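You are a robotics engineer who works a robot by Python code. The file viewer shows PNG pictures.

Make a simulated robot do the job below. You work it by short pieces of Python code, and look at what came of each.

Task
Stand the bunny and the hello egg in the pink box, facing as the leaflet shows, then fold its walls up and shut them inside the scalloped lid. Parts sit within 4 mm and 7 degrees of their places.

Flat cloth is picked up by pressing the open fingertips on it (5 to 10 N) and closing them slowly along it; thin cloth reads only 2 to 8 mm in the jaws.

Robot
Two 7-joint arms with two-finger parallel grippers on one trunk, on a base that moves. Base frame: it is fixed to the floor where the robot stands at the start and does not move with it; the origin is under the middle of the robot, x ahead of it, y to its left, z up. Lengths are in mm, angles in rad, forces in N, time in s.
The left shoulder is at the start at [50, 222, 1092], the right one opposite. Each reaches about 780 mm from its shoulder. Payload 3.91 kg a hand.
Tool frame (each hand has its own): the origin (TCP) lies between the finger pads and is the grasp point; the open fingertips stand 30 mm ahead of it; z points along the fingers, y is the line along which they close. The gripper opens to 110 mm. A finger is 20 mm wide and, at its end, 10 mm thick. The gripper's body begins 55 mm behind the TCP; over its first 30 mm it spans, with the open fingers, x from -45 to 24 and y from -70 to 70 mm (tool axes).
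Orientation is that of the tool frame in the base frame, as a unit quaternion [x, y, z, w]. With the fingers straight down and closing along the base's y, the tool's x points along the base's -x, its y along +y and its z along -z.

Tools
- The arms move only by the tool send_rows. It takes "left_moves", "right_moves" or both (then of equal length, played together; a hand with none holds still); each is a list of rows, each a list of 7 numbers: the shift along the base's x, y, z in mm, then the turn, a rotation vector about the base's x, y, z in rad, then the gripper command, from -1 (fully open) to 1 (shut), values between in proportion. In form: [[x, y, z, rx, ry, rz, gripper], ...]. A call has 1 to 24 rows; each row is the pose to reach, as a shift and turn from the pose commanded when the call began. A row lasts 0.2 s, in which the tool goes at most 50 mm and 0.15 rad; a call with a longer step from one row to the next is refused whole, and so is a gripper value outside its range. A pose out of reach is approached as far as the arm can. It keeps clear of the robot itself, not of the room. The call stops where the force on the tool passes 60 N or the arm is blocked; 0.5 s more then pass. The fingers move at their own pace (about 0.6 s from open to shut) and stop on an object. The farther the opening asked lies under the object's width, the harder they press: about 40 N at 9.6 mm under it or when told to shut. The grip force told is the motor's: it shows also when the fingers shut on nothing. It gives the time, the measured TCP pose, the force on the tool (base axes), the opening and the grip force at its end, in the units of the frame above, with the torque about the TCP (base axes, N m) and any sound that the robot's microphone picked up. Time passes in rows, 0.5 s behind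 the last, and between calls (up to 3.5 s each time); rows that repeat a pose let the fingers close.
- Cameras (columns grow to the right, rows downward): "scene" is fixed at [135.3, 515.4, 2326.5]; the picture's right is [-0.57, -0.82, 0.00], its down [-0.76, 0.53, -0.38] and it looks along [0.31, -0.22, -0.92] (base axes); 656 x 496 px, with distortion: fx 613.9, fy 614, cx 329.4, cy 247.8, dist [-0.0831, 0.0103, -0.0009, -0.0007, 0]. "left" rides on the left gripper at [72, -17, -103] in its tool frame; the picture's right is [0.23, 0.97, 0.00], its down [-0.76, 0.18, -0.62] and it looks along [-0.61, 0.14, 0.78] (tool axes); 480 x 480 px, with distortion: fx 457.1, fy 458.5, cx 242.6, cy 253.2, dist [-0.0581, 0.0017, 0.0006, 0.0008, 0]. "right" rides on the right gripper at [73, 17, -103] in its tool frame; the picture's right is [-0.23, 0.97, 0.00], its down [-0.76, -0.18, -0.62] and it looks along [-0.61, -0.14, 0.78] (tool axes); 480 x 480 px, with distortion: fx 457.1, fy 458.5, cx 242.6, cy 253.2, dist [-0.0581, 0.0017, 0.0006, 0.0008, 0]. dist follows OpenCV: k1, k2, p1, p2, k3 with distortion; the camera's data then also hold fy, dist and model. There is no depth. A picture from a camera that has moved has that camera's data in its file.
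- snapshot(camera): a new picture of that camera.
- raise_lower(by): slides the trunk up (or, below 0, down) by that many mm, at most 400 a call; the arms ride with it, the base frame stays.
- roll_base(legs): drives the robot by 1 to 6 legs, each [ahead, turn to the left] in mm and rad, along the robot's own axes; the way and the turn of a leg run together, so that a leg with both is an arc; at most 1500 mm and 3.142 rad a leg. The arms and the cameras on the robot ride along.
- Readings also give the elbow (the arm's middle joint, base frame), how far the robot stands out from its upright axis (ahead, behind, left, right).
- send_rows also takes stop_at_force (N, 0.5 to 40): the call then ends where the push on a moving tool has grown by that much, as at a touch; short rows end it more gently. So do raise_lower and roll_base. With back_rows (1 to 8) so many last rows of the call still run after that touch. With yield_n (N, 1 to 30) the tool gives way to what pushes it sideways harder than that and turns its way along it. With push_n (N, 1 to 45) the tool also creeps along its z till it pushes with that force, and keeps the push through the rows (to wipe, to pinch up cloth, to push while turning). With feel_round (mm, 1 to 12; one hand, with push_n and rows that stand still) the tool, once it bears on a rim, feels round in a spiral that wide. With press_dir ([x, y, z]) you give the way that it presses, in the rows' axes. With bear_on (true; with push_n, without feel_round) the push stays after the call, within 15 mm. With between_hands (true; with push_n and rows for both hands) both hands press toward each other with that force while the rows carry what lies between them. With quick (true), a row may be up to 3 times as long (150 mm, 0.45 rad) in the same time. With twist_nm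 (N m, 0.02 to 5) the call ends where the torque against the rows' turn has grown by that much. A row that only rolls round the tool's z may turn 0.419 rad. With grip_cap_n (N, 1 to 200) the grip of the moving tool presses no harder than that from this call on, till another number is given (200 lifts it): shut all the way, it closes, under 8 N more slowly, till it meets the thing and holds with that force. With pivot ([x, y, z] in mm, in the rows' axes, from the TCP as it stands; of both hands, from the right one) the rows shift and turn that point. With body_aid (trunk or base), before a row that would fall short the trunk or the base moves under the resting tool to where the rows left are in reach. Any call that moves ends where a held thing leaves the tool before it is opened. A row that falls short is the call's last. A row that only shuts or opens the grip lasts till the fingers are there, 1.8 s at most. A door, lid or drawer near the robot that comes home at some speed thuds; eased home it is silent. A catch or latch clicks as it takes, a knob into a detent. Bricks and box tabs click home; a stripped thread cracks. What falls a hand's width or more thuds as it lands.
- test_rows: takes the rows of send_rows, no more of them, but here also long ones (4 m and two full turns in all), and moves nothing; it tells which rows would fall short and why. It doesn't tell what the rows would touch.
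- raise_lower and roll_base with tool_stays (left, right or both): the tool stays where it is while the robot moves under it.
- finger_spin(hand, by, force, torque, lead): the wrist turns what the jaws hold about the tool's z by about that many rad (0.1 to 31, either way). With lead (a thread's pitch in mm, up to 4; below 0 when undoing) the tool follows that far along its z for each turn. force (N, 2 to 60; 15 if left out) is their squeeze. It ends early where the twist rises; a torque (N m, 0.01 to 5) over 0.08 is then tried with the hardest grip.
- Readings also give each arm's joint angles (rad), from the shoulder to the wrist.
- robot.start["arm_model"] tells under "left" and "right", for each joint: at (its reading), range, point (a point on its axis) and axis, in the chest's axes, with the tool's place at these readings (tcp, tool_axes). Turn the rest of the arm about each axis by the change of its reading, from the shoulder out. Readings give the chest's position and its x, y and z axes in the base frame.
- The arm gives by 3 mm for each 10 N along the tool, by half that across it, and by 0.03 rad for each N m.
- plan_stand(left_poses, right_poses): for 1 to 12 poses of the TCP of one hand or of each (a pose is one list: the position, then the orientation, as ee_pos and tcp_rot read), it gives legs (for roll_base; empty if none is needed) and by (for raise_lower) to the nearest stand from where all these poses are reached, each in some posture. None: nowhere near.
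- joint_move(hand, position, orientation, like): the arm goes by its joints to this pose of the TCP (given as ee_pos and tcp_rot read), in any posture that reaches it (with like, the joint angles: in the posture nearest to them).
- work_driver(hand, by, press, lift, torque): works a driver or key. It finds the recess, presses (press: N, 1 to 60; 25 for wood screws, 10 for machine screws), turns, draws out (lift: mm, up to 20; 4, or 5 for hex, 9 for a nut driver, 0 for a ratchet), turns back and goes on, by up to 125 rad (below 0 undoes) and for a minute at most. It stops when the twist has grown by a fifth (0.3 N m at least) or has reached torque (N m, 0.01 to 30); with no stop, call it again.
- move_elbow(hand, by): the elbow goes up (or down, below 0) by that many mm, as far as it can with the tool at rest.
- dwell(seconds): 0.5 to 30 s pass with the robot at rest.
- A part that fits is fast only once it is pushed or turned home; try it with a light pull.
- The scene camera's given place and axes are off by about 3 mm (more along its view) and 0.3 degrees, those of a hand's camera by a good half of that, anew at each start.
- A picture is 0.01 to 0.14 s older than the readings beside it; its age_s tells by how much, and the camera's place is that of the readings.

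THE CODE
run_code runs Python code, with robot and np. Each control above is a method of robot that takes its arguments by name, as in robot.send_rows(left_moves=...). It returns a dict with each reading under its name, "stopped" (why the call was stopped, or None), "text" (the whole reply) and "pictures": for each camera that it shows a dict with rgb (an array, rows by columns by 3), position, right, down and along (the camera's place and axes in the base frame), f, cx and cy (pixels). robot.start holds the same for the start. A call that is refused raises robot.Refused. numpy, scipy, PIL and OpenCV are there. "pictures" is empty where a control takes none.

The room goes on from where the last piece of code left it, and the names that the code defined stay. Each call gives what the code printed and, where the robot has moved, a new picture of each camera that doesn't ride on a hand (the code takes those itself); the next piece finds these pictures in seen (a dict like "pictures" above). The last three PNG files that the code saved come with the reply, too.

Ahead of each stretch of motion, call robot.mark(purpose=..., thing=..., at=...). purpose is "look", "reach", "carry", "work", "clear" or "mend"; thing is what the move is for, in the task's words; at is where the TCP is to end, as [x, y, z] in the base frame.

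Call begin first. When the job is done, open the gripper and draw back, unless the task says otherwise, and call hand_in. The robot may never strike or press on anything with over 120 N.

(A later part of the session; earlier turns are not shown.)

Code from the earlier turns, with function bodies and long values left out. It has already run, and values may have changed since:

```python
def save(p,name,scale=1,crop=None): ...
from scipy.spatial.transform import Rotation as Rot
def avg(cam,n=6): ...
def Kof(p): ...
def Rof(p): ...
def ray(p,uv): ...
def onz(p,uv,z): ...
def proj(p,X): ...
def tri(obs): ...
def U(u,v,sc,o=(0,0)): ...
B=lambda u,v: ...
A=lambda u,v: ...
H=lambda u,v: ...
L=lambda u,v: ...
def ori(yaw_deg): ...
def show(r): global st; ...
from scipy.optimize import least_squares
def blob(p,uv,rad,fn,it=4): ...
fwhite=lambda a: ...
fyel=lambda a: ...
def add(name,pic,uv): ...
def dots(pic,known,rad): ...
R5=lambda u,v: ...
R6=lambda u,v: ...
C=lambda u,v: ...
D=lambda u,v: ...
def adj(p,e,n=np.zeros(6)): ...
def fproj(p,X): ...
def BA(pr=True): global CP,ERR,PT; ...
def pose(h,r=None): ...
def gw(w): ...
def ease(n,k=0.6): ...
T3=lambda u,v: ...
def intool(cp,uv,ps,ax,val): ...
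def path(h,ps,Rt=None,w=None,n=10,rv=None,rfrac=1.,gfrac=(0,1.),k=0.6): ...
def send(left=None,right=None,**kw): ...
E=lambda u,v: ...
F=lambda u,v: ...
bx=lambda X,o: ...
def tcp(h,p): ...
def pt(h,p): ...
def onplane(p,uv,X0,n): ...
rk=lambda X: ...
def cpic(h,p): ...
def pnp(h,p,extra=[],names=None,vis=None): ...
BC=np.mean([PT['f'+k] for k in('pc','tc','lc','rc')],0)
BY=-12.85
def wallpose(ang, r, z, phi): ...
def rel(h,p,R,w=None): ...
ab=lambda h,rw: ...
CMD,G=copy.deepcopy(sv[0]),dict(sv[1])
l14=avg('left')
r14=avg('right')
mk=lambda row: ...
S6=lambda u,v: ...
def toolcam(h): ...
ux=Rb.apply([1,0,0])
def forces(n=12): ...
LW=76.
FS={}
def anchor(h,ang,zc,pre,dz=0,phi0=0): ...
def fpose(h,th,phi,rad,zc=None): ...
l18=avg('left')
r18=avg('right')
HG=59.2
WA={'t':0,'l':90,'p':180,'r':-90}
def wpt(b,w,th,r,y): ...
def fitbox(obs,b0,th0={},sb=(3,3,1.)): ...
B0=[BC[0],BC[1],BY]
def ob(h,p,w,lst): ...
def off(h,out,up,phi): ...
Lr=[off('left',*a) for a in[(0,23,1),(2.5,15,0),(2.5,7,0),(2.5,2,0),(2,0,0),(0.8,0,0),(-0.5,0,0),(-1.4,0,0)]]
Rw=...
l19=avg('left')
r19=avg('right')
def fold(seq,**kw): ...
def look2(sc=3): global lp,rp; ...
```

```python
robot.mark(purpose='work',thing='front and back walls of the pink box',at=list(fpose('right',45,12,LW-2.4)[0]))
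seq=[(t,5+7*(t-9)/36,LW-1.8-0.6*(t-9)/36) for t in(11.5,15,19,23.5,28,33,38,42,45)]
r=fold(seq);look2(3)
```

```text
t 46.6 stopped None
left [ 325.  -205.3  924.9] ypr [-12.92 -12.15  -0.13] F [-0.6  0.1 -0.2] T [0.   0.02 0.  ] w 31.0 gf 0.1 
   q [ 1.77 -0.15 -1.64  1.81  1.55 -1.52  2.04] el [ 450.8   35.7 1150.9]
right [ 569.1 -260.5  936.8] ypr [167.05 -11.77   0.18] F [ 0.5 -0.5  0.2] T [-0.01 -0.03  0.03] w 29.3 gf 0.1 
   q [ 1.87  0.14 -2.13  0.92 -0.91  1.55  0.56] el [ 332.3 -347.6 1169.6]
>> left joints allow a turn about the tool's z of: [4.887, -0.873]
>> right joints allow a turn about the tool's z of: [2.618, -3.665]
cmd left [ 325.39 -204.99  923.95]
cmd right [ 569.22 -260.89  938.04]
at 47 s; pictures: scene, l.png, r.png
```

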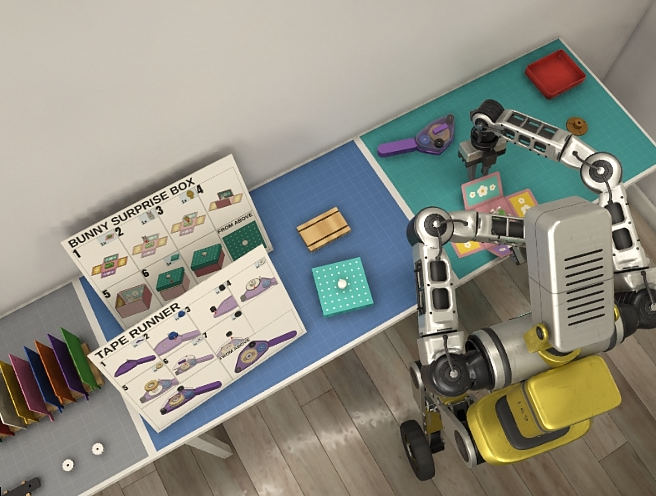

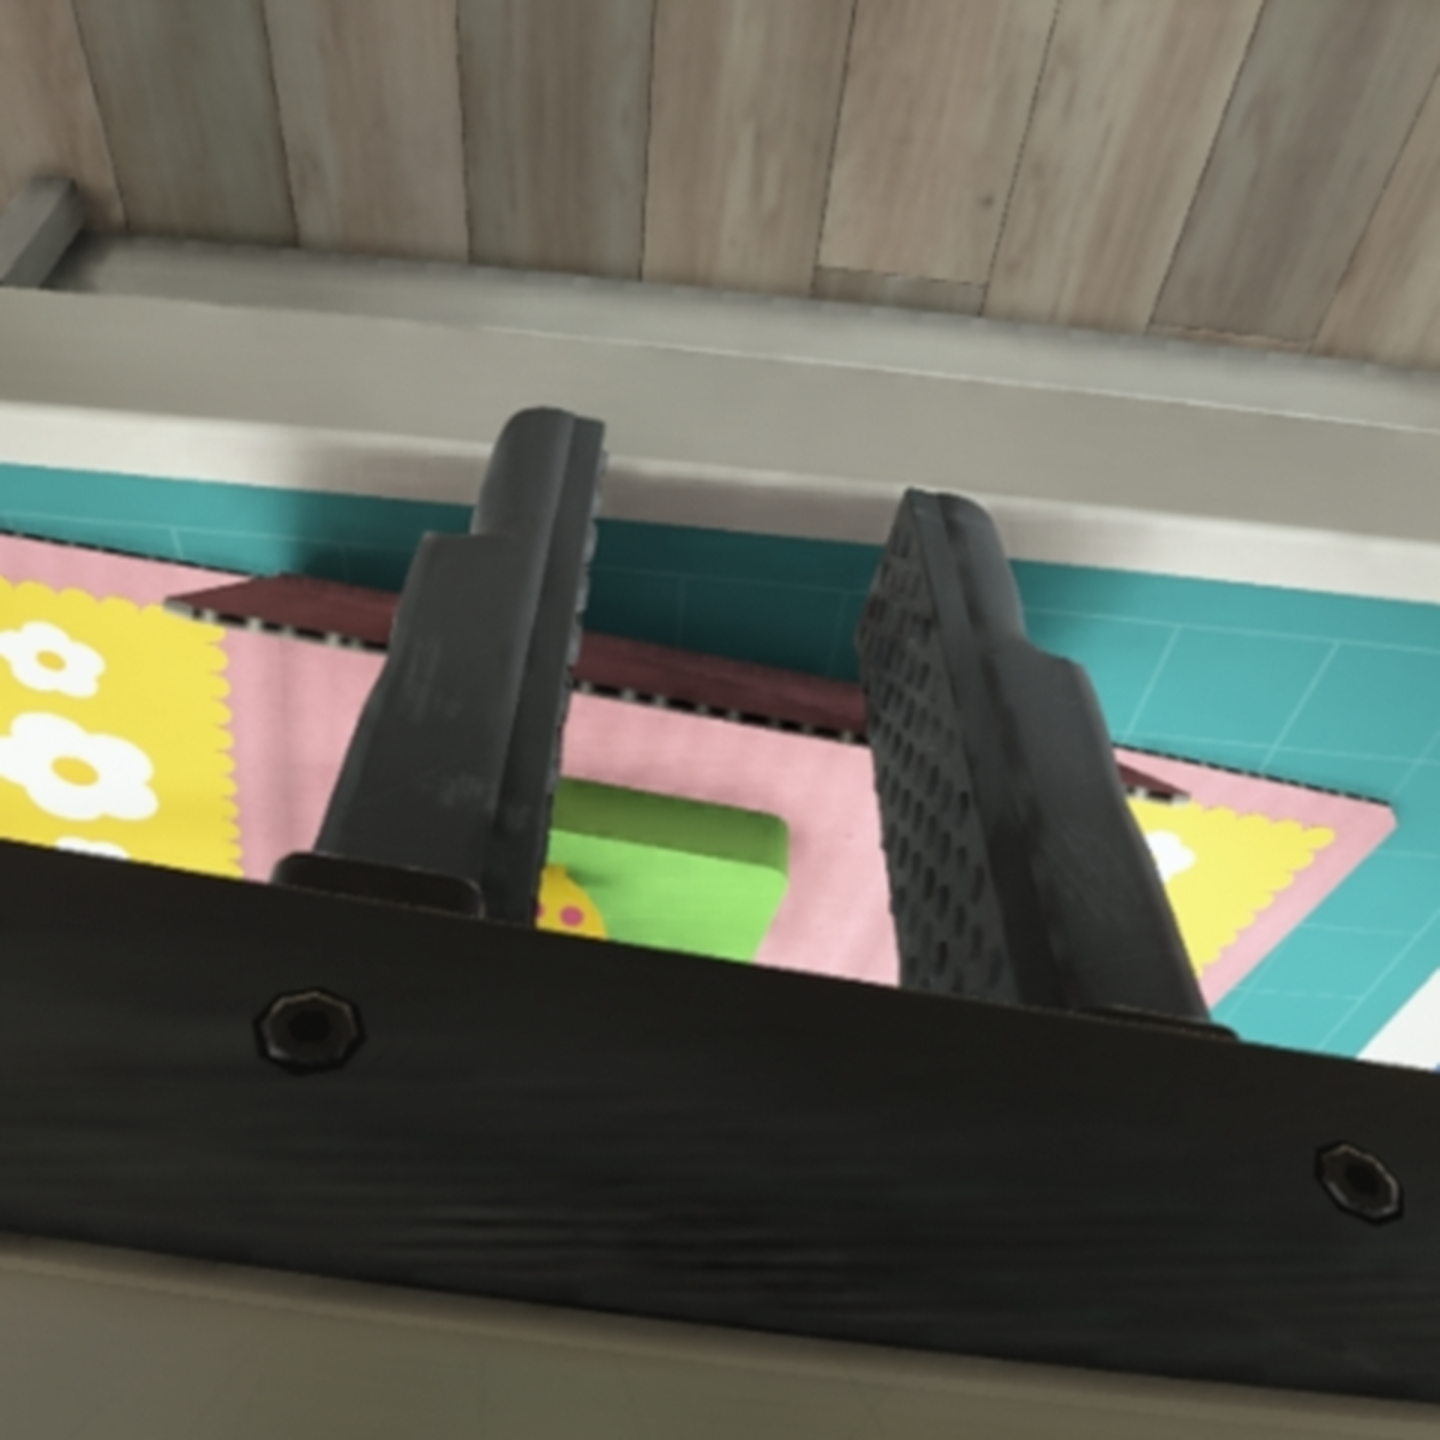

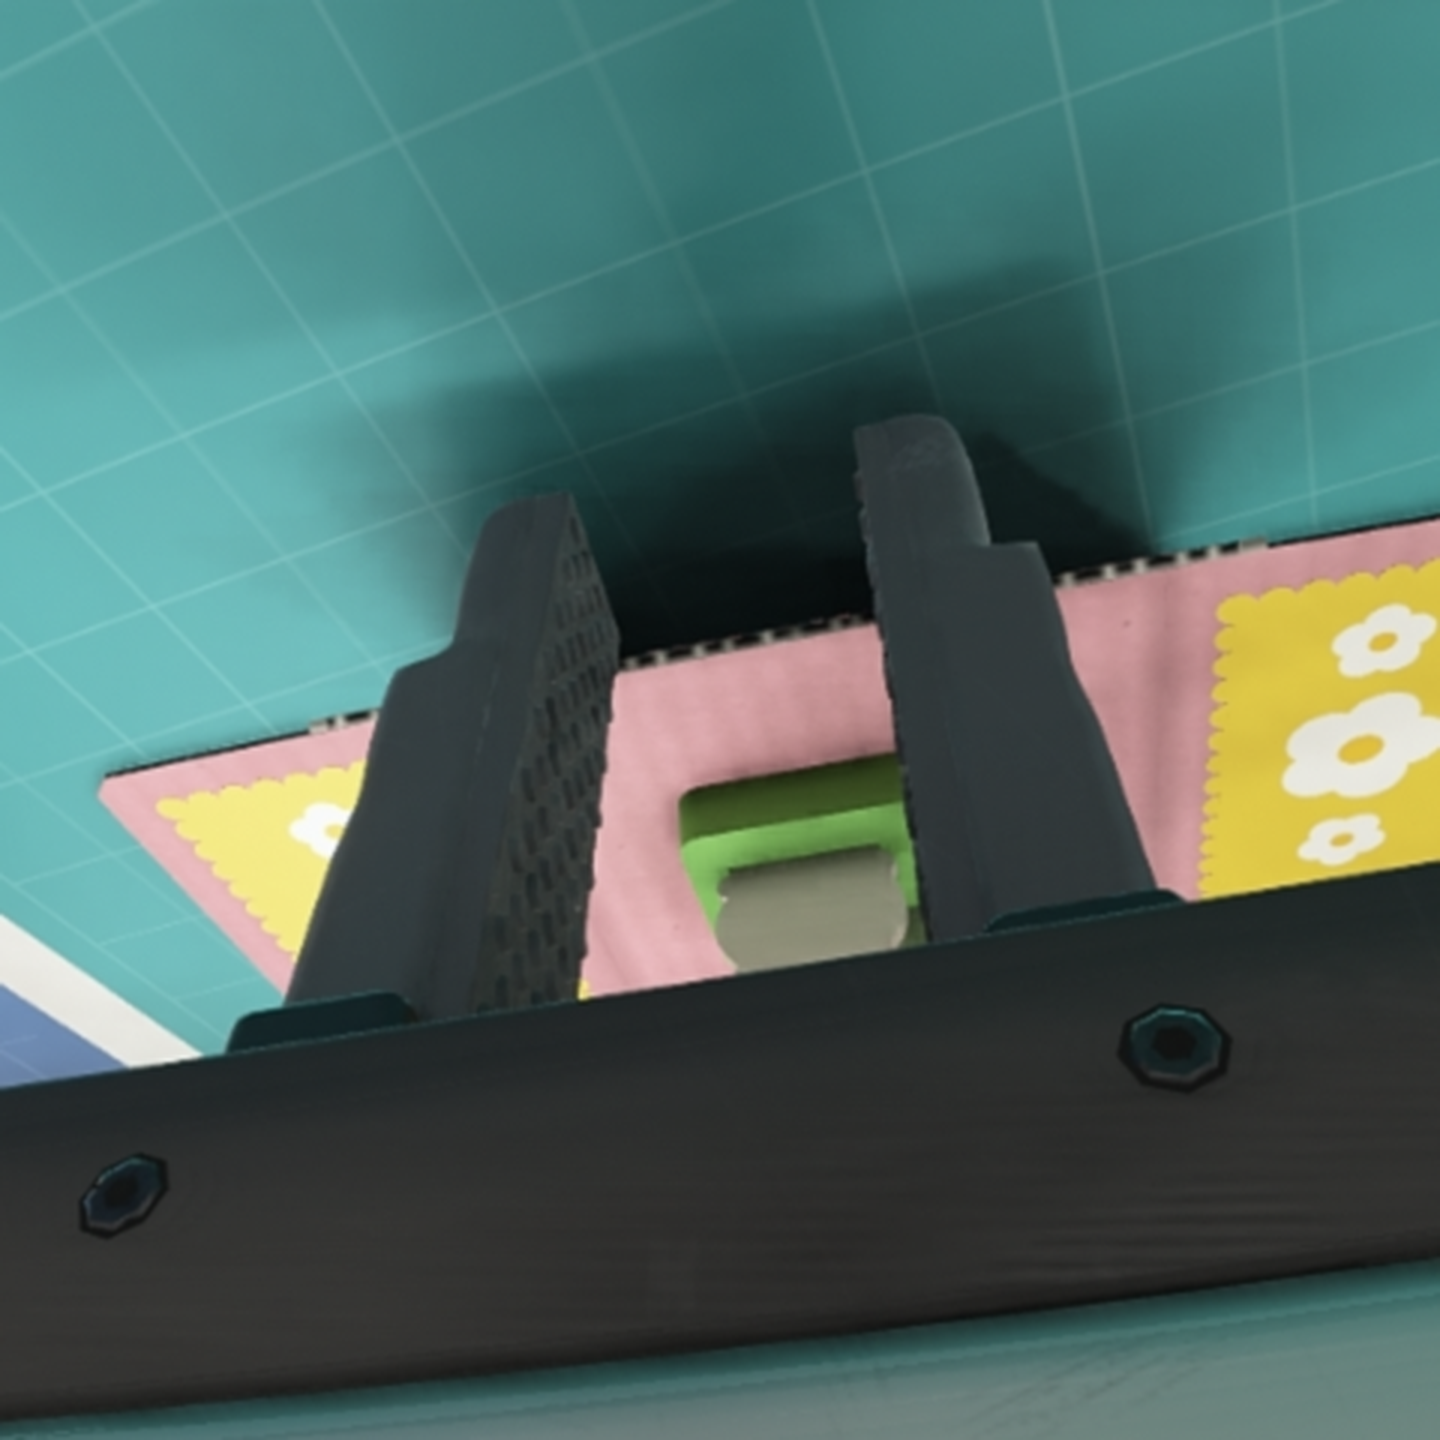

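```python
def cpose(h,x,z,phi):
    f=FS[h];c=f['hinge']+f['u']*x+[0,0,z]
    R=Rot.from_rotvec(np.cross([0,0,1],f['u'])*np.radians(phi-f['phi0']))*f['R']
    return c-R.apply([-10,0,30]),R
def cnow(h,ps=None):
    p,R=ps or CMD[h];d=p+R.apply([-10,0,30])-FS[h]['hinge'];return np.array([d@FS[h]['u'],d[2]])
print(cnow('left'),cnow('right'))
def push(x,z,phi0,phi,n,hands=('left','right'),k=.5,**kw):
    rw={}
    for i,h in enumerate(hands):
        a=cnow(h);xx=x if np.isscalar(x) else x[i]
        rw[h]=[rel(h,*cpose(h,a[0]+(xx-a[0])*s,a[1]+(z-a[1])*(1-(1-s)**1.5),phi0+(phi-phi0)*s)) for s in ease(n,k)]
    r=send(**rw,**kw);print([cnow(h,pose(h)) for h in hands]);return r
robot.mark(purpose='work',thing='front and back walls of the pink box',at=list(cpose('right',-5,58,15)[0]))
r=push(-5,58,12,15,12,stop_at_force=5);look2(3)
```

```text
[48.66 36.4 ] [51.72 50.48]
t 49.5 stopped None
left [ 377.7 -218.2  945.6] ypr [-13.1  -14.69   0.07] F [-0.7  0.2  1.1] T [ 0.    0.01 -0.01] w 31.0 gf 0.0 
   q [ 1.8  -0.11 -1.64  1.71  1.55 -1.53  1.89] el [ 457.1   51.9 1160.5]
right [ 515.1 -249.6  945.7] ypr [167.04 -14.59  -0.08] F [ 1.1  0.3 -0.4] T [ 0.02  0.   -0.02] w 29.3 gf 0.1 
   q [ 1.96  0.27 -2.12  1.26 -0.89  1.5   0.71] el [ 309.8 -380.8 1195.4]
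>> left joints allow a turn about the tool's z of: [4.887, -1.047]
>> right joints allow a turn about the tool's z of: [2.443, -3.84]
cmd left [ 376.33 -216.68  944.66]
cmd right [ 515.3  -248.59  944.69]
[array([-6.44, 58.78]), array([-4.87, 58.95])]
at 50 s; pictures: scene, l.png, r.png
```

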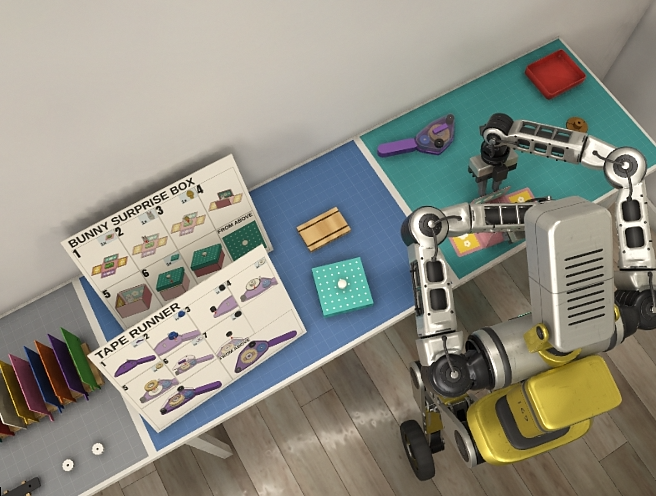

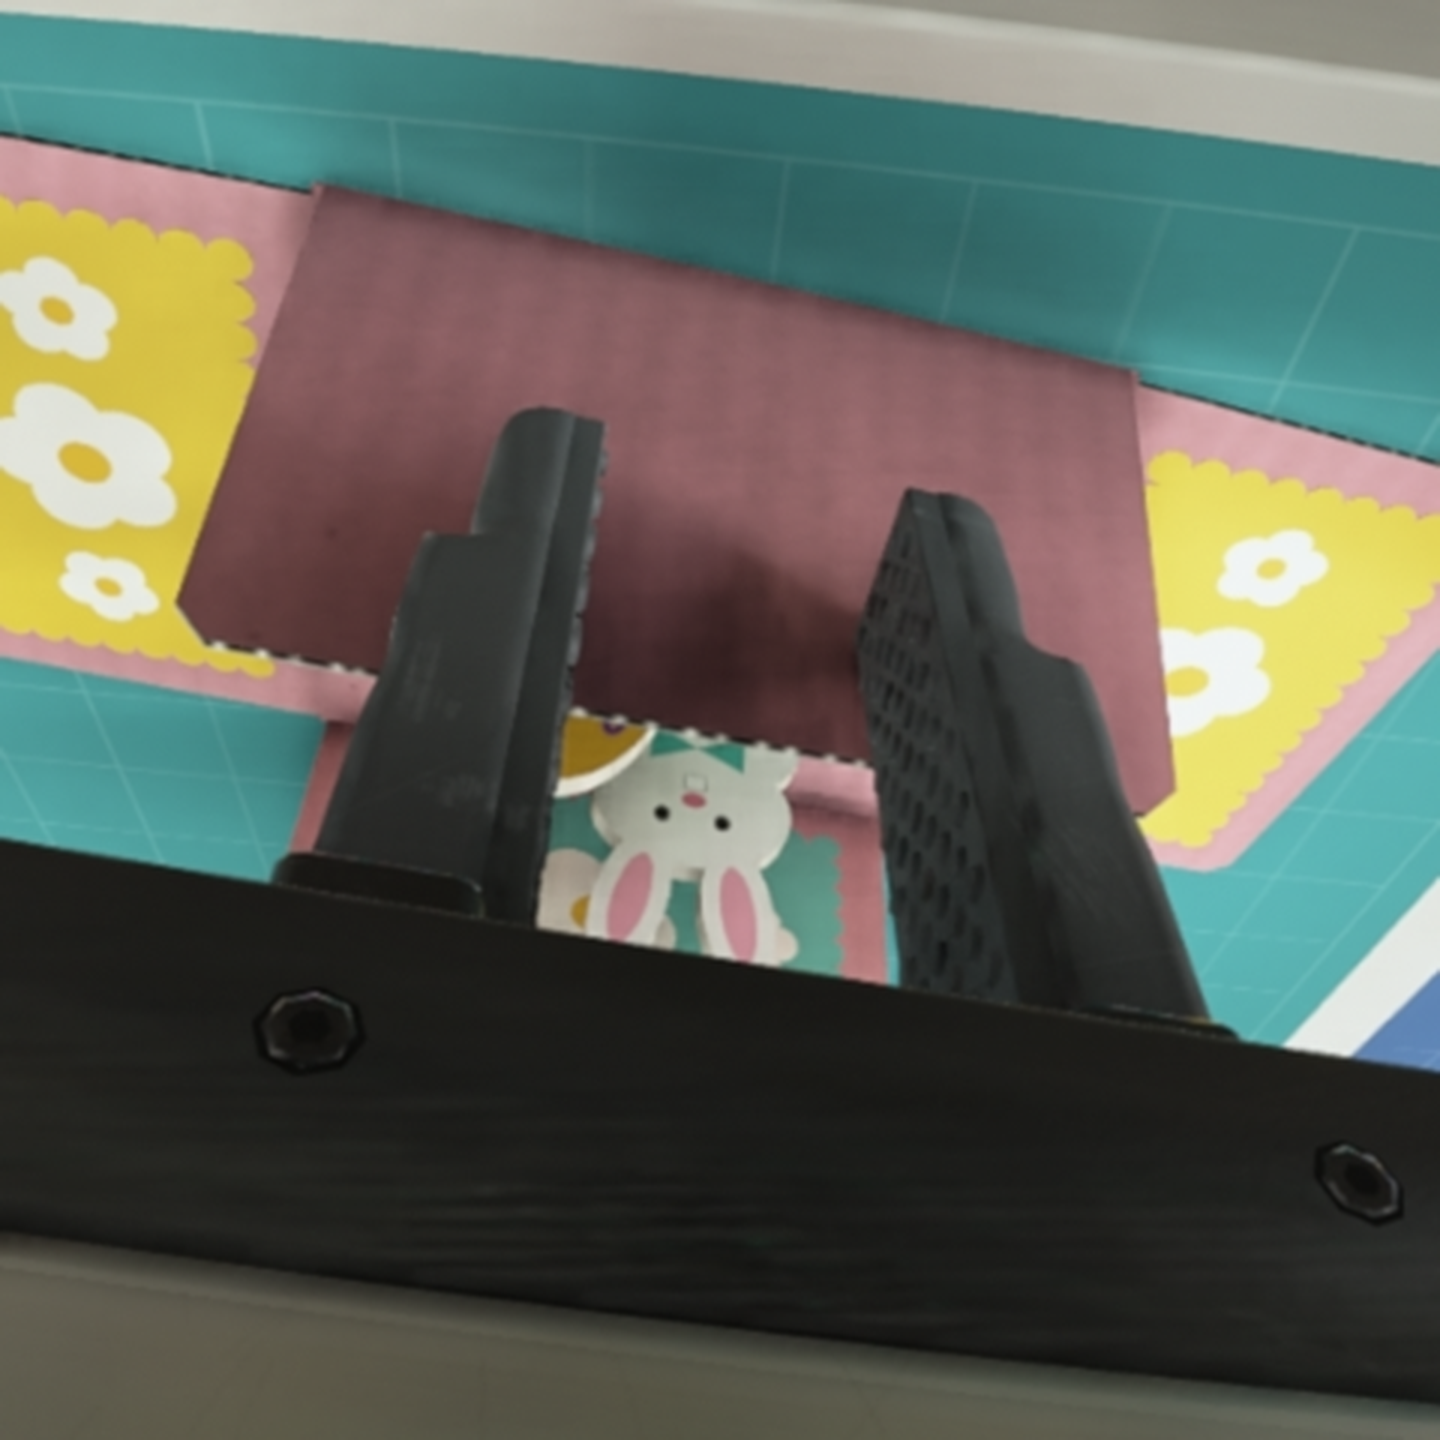

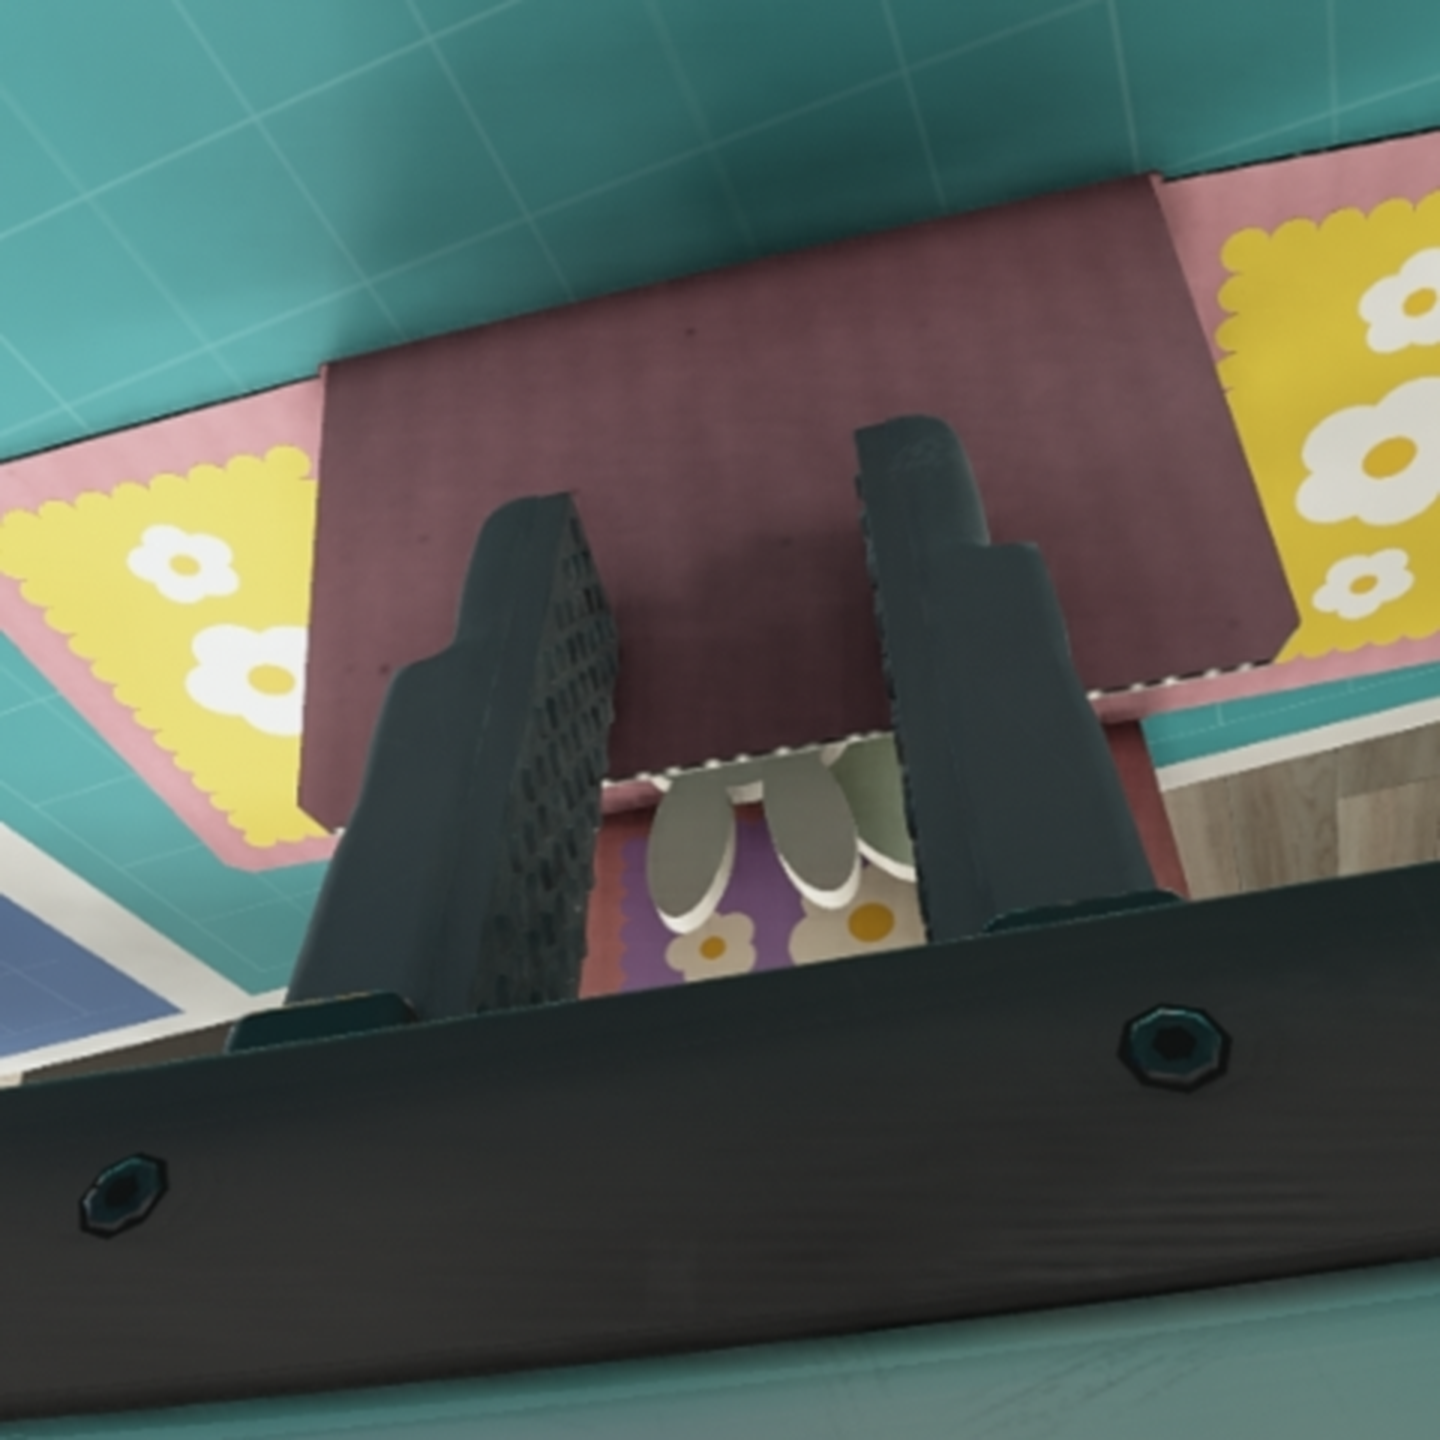

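```python
def wpt(b,w,th,r,y):
    R=Rot.from_euler('z',b[2]+WA[w],degrees=True);t=np.radians(th);n=0.6 if r>0 else -0.6;d=abs(r)-HG
    return np.array([b[0],b[1],860.8])+R.apply([HG+d*np.cos(t)-n*np.sin(t),y,d*np.sin(t)+n*np.cos(t)])
l20,r20=lp,rp
b1,th1=fitbox(ob('left',lp,'p',[(-131,56.5,T3(175,602)),(-135.1,52.2,T3(206,641)),(-131,-56.5,T3(1176,792)),(-135.1,-52.2,T3(1142,815)),(-59.2,57.8,T3(323,184)),(-59.2,-57.8,T3(1131,370))])
+ob('left',lp,'r',[(97,-30,T3(57,311)),(97,0,T3(84,461)),(97,30,T3(109,586))])+ob('left',lp,'l',[(97,30,T3(1271,568))])
+ob('right',rp,'t',[(-131,56.5,T3(297,804)),(-131,-56.5,T3(1301,622)),(-135.1,-52.2,T3(1273,659)),(-59.2,57.8,T3(328,364)),(-59.2,-57.8,T3(1150,174))])
+ob('right',rp,'l',[(97,-30,T3(184,565)),(97,0,T3(271,680))])+ob('right',rp,'r',[(97,30,T3(1420,302)),(97,0,T3(1390,456)),(97,-30,T3(1364,584))]),[446.4,-234.2,-13],{'p':95,'t':95})
robot.mark(purpose='clear',thing='front and back walls of the pink box',at=list(cpose('right',14,58,15)[0]))
r=push(14,58,15,15,4);look2(3)
```

```text
box [ 448.92 -234.74  -13.15] {'l': np.float64(0.31), 'p': np.float64(94.66), 'r': np.float64(0.23), 't': np.float64(97.71)} maxres 1.4832577964346705
t 50.7 stopped None
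left [ 358.7 -213.3  945. ] ypr [-13.1  -14.69   0.07] F [-0.5 -0.9 -1.1] T [ 0.01 -0.01  0.  ] w 31.0 gf 0.1 
   q [ 1.81 -0.13 -1.63  1.75  1.55 -1.54  1.95] el [ 455.    47.1 1162.8]
right [ 533.7 -252.2  944.6] ypr [167.03 -14.7   -0.07] F [ 0.4  0.4 -0.4] T [-0.01  0.01 -0.02] w 29.3 gf 0.1 
   q [ 1.93  0.23 -2.11  1.13 -0.89  1.54  0.65] el [ 315.  -368.6 1188. ]
>> left joints allow a turn about the tool's z of: [4.887, -1.047]
>> right joints allow a turn about the tool's z of: [2.443, -3.665]
cmd left [ 357.8  -212.46  944.66]
cmd right [ 533.82 -252.82  944.69]
[array([13.18, 58.18]), array([13.79, 57.88])]
at 51 s; pictures: scene, l.png, r.png
```

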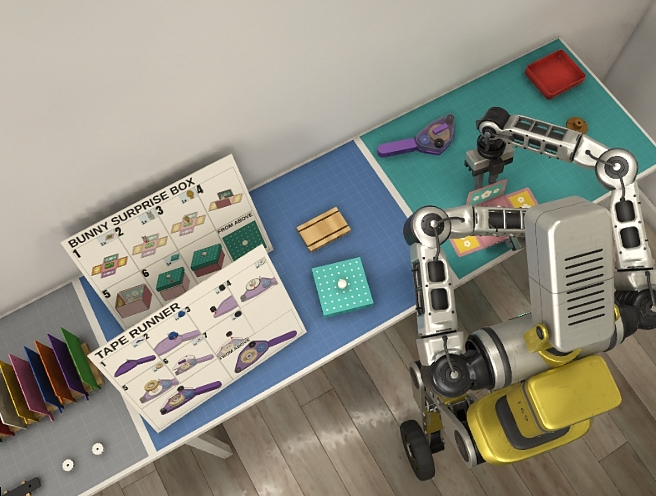

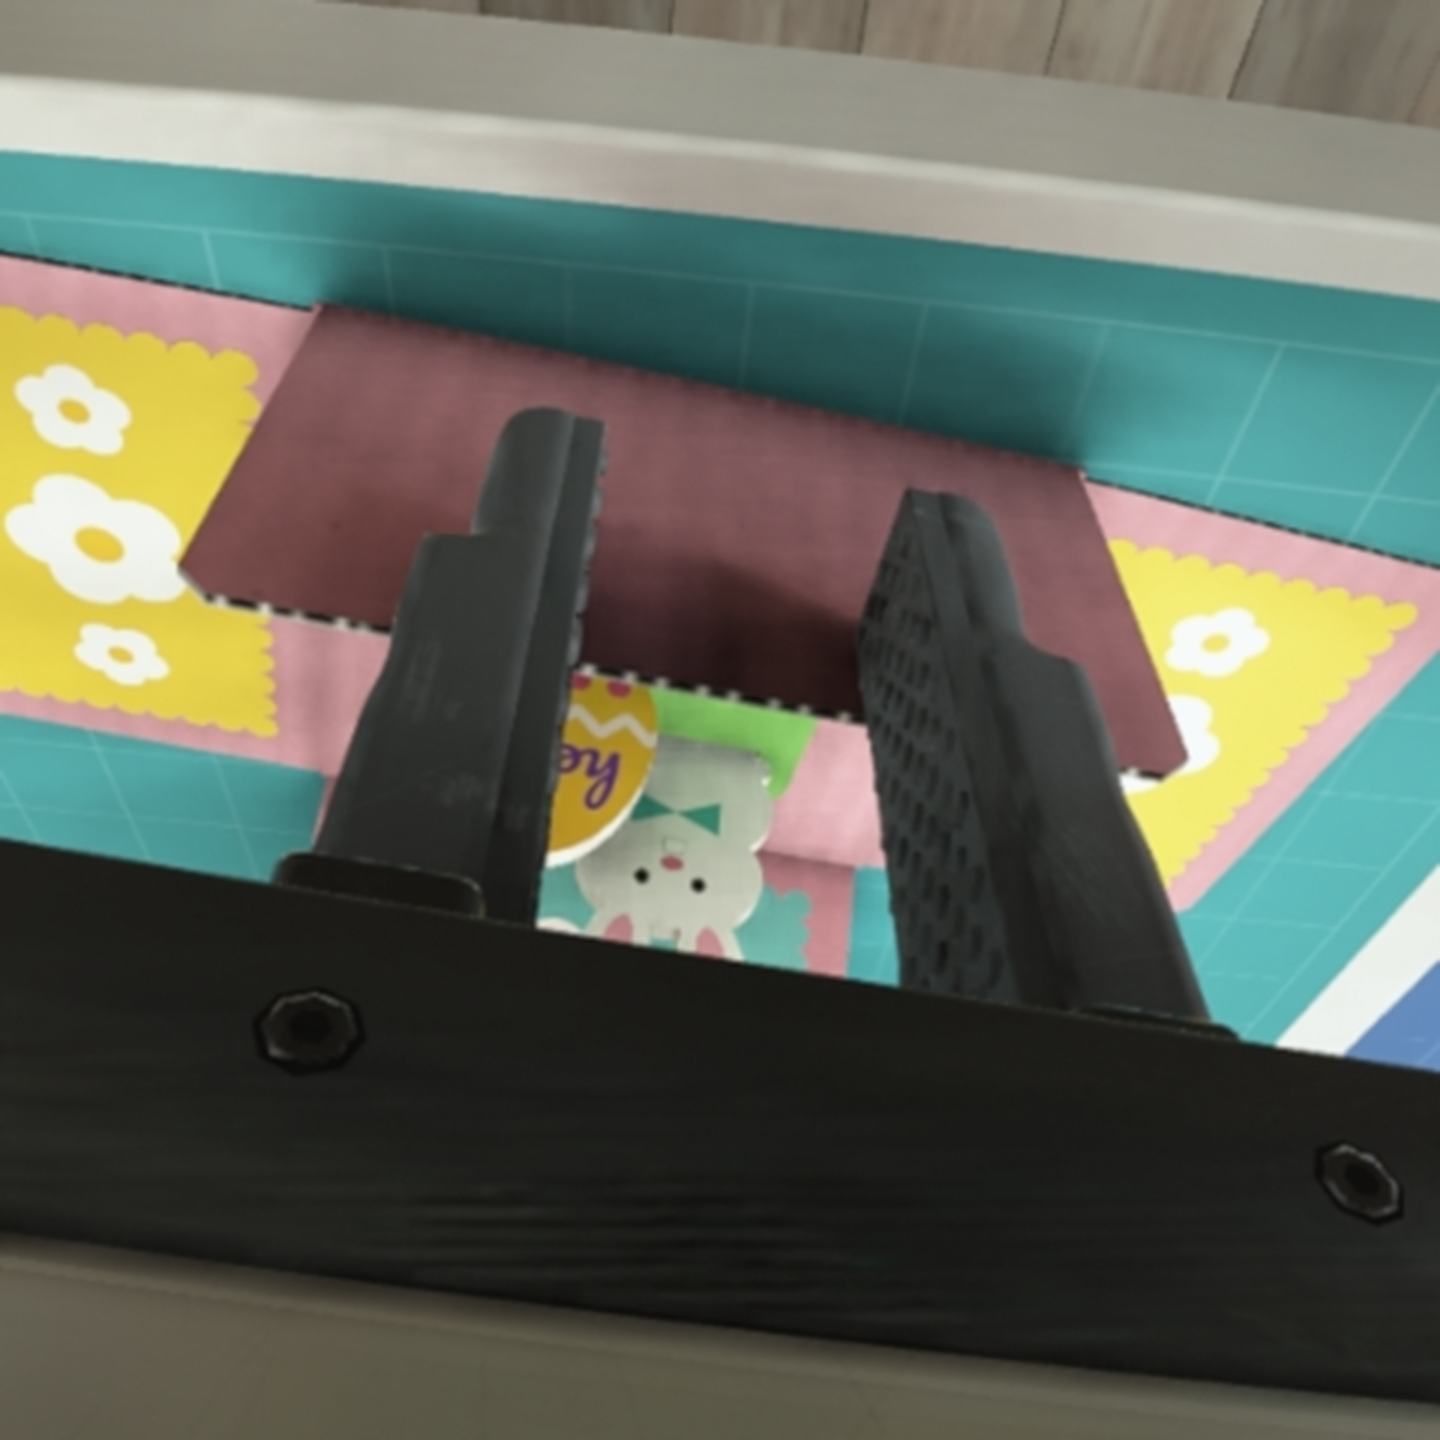

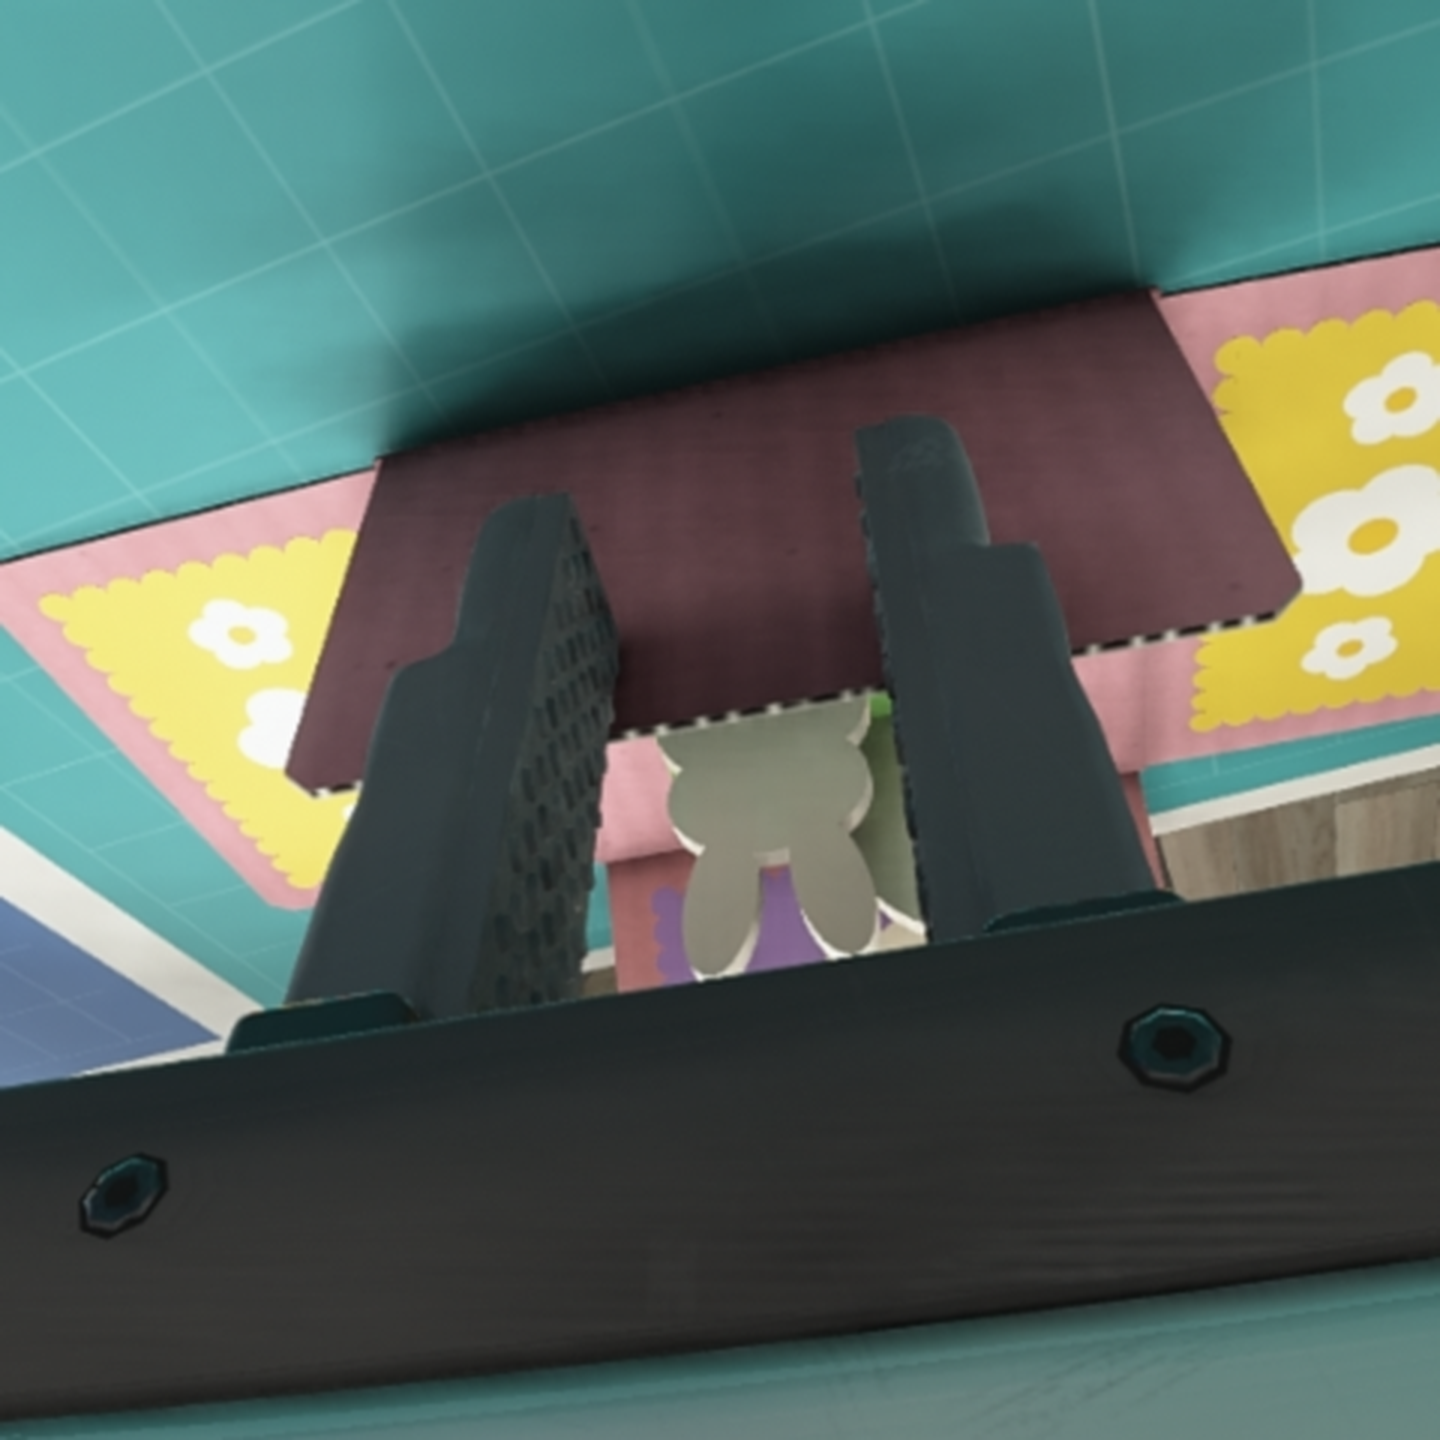

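```python
l21,r21=lp,rp
b2,th2=fitbox(ob('left',lp,'p',[(-131,56.5,T3(178,565)),(-135.1,52.2,T3(206,594)),(-131,-56.5,T3(1189,756)),(-135.1,-52.2,T3(1162,772)),(-59.2,57.8,T3(321,304)),(-59.2,-57.8,T3(1079,471))])
+ob('left',lp,'r',[(97,-30,T3(73,410)),(97,0,T3(99,543)),(97,30,T3(122,654))])+ob('left',lp,'l',[(97,30,T3(1216,642))])
+ob('right',rp,'t',[(-131,56.5,T3(284,770)),(-131,-56.5,T3(1304,584)),(-135.1,-52.2,T3(1276,611)),(-59.2,57.8,T3(381,459)),(-59.2,-57.8,T3(1149,290))])
+ob('right',rp,'l',[(97,-30,T3(242,635))])+ob('right',rp,'r',[(97,30,T3(1400,399)),(97,0,T3(1374,535)),(97,-30,T3(1350,648))]),b1,{'p':78,'t':78})
robot.mark(purpose='clear',thing='front and back walls of the pink box',at=list(cpose('right',40,44,13)[0]))
r=push(40,44,15,13,5);look2(3)
```

```text
box [ 448.16 -234.94  -13.04] {'l': np.float64(-0.1), 'p': np.float64(75.99), 'r': np.float64(-0.36), 't': np.float64(79.18)} maxres 1.977136685045243
t 52.0 stopped None
left [ 332.2 -207.6  932.5] ypr [-12.84 -13.17   0.1 ] F [-1.  -0.1 -0.4] T [ 0.01 -0.01  0.01] w 31.0 gf 0.2 
   q [ 1.78 -0.15 -1.63  1.8   1.55 -1.53  2.02] el [ 452.7   38.6 1154.7]
right [ 557.7 -259.   932. ] ypr [167.04 -13.05   0.1 ] F [ 0.   0.  -0.3] T [-0.01  0.   -0.02] w 29.3 gf 0.0 
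   q [ 1.87  0.17 -2.12  0.98 -0.92  1.54  0.58] el [ 328.  -355.9 1171.5]
>> left joints allow a turn about the tool's z of: [4.887, -0.873]
>> right joints allow a turn about the tool's z of: [2.443, -3.665]
cmd left [ 333.36 -206.88  931.26]
cmd right [ 558.26 -258.39  931.28]
[array([40.99, 45.23]), array([39.47, 44.8 ])]
at 52 s; pictures: scene, l.png, r.png
```

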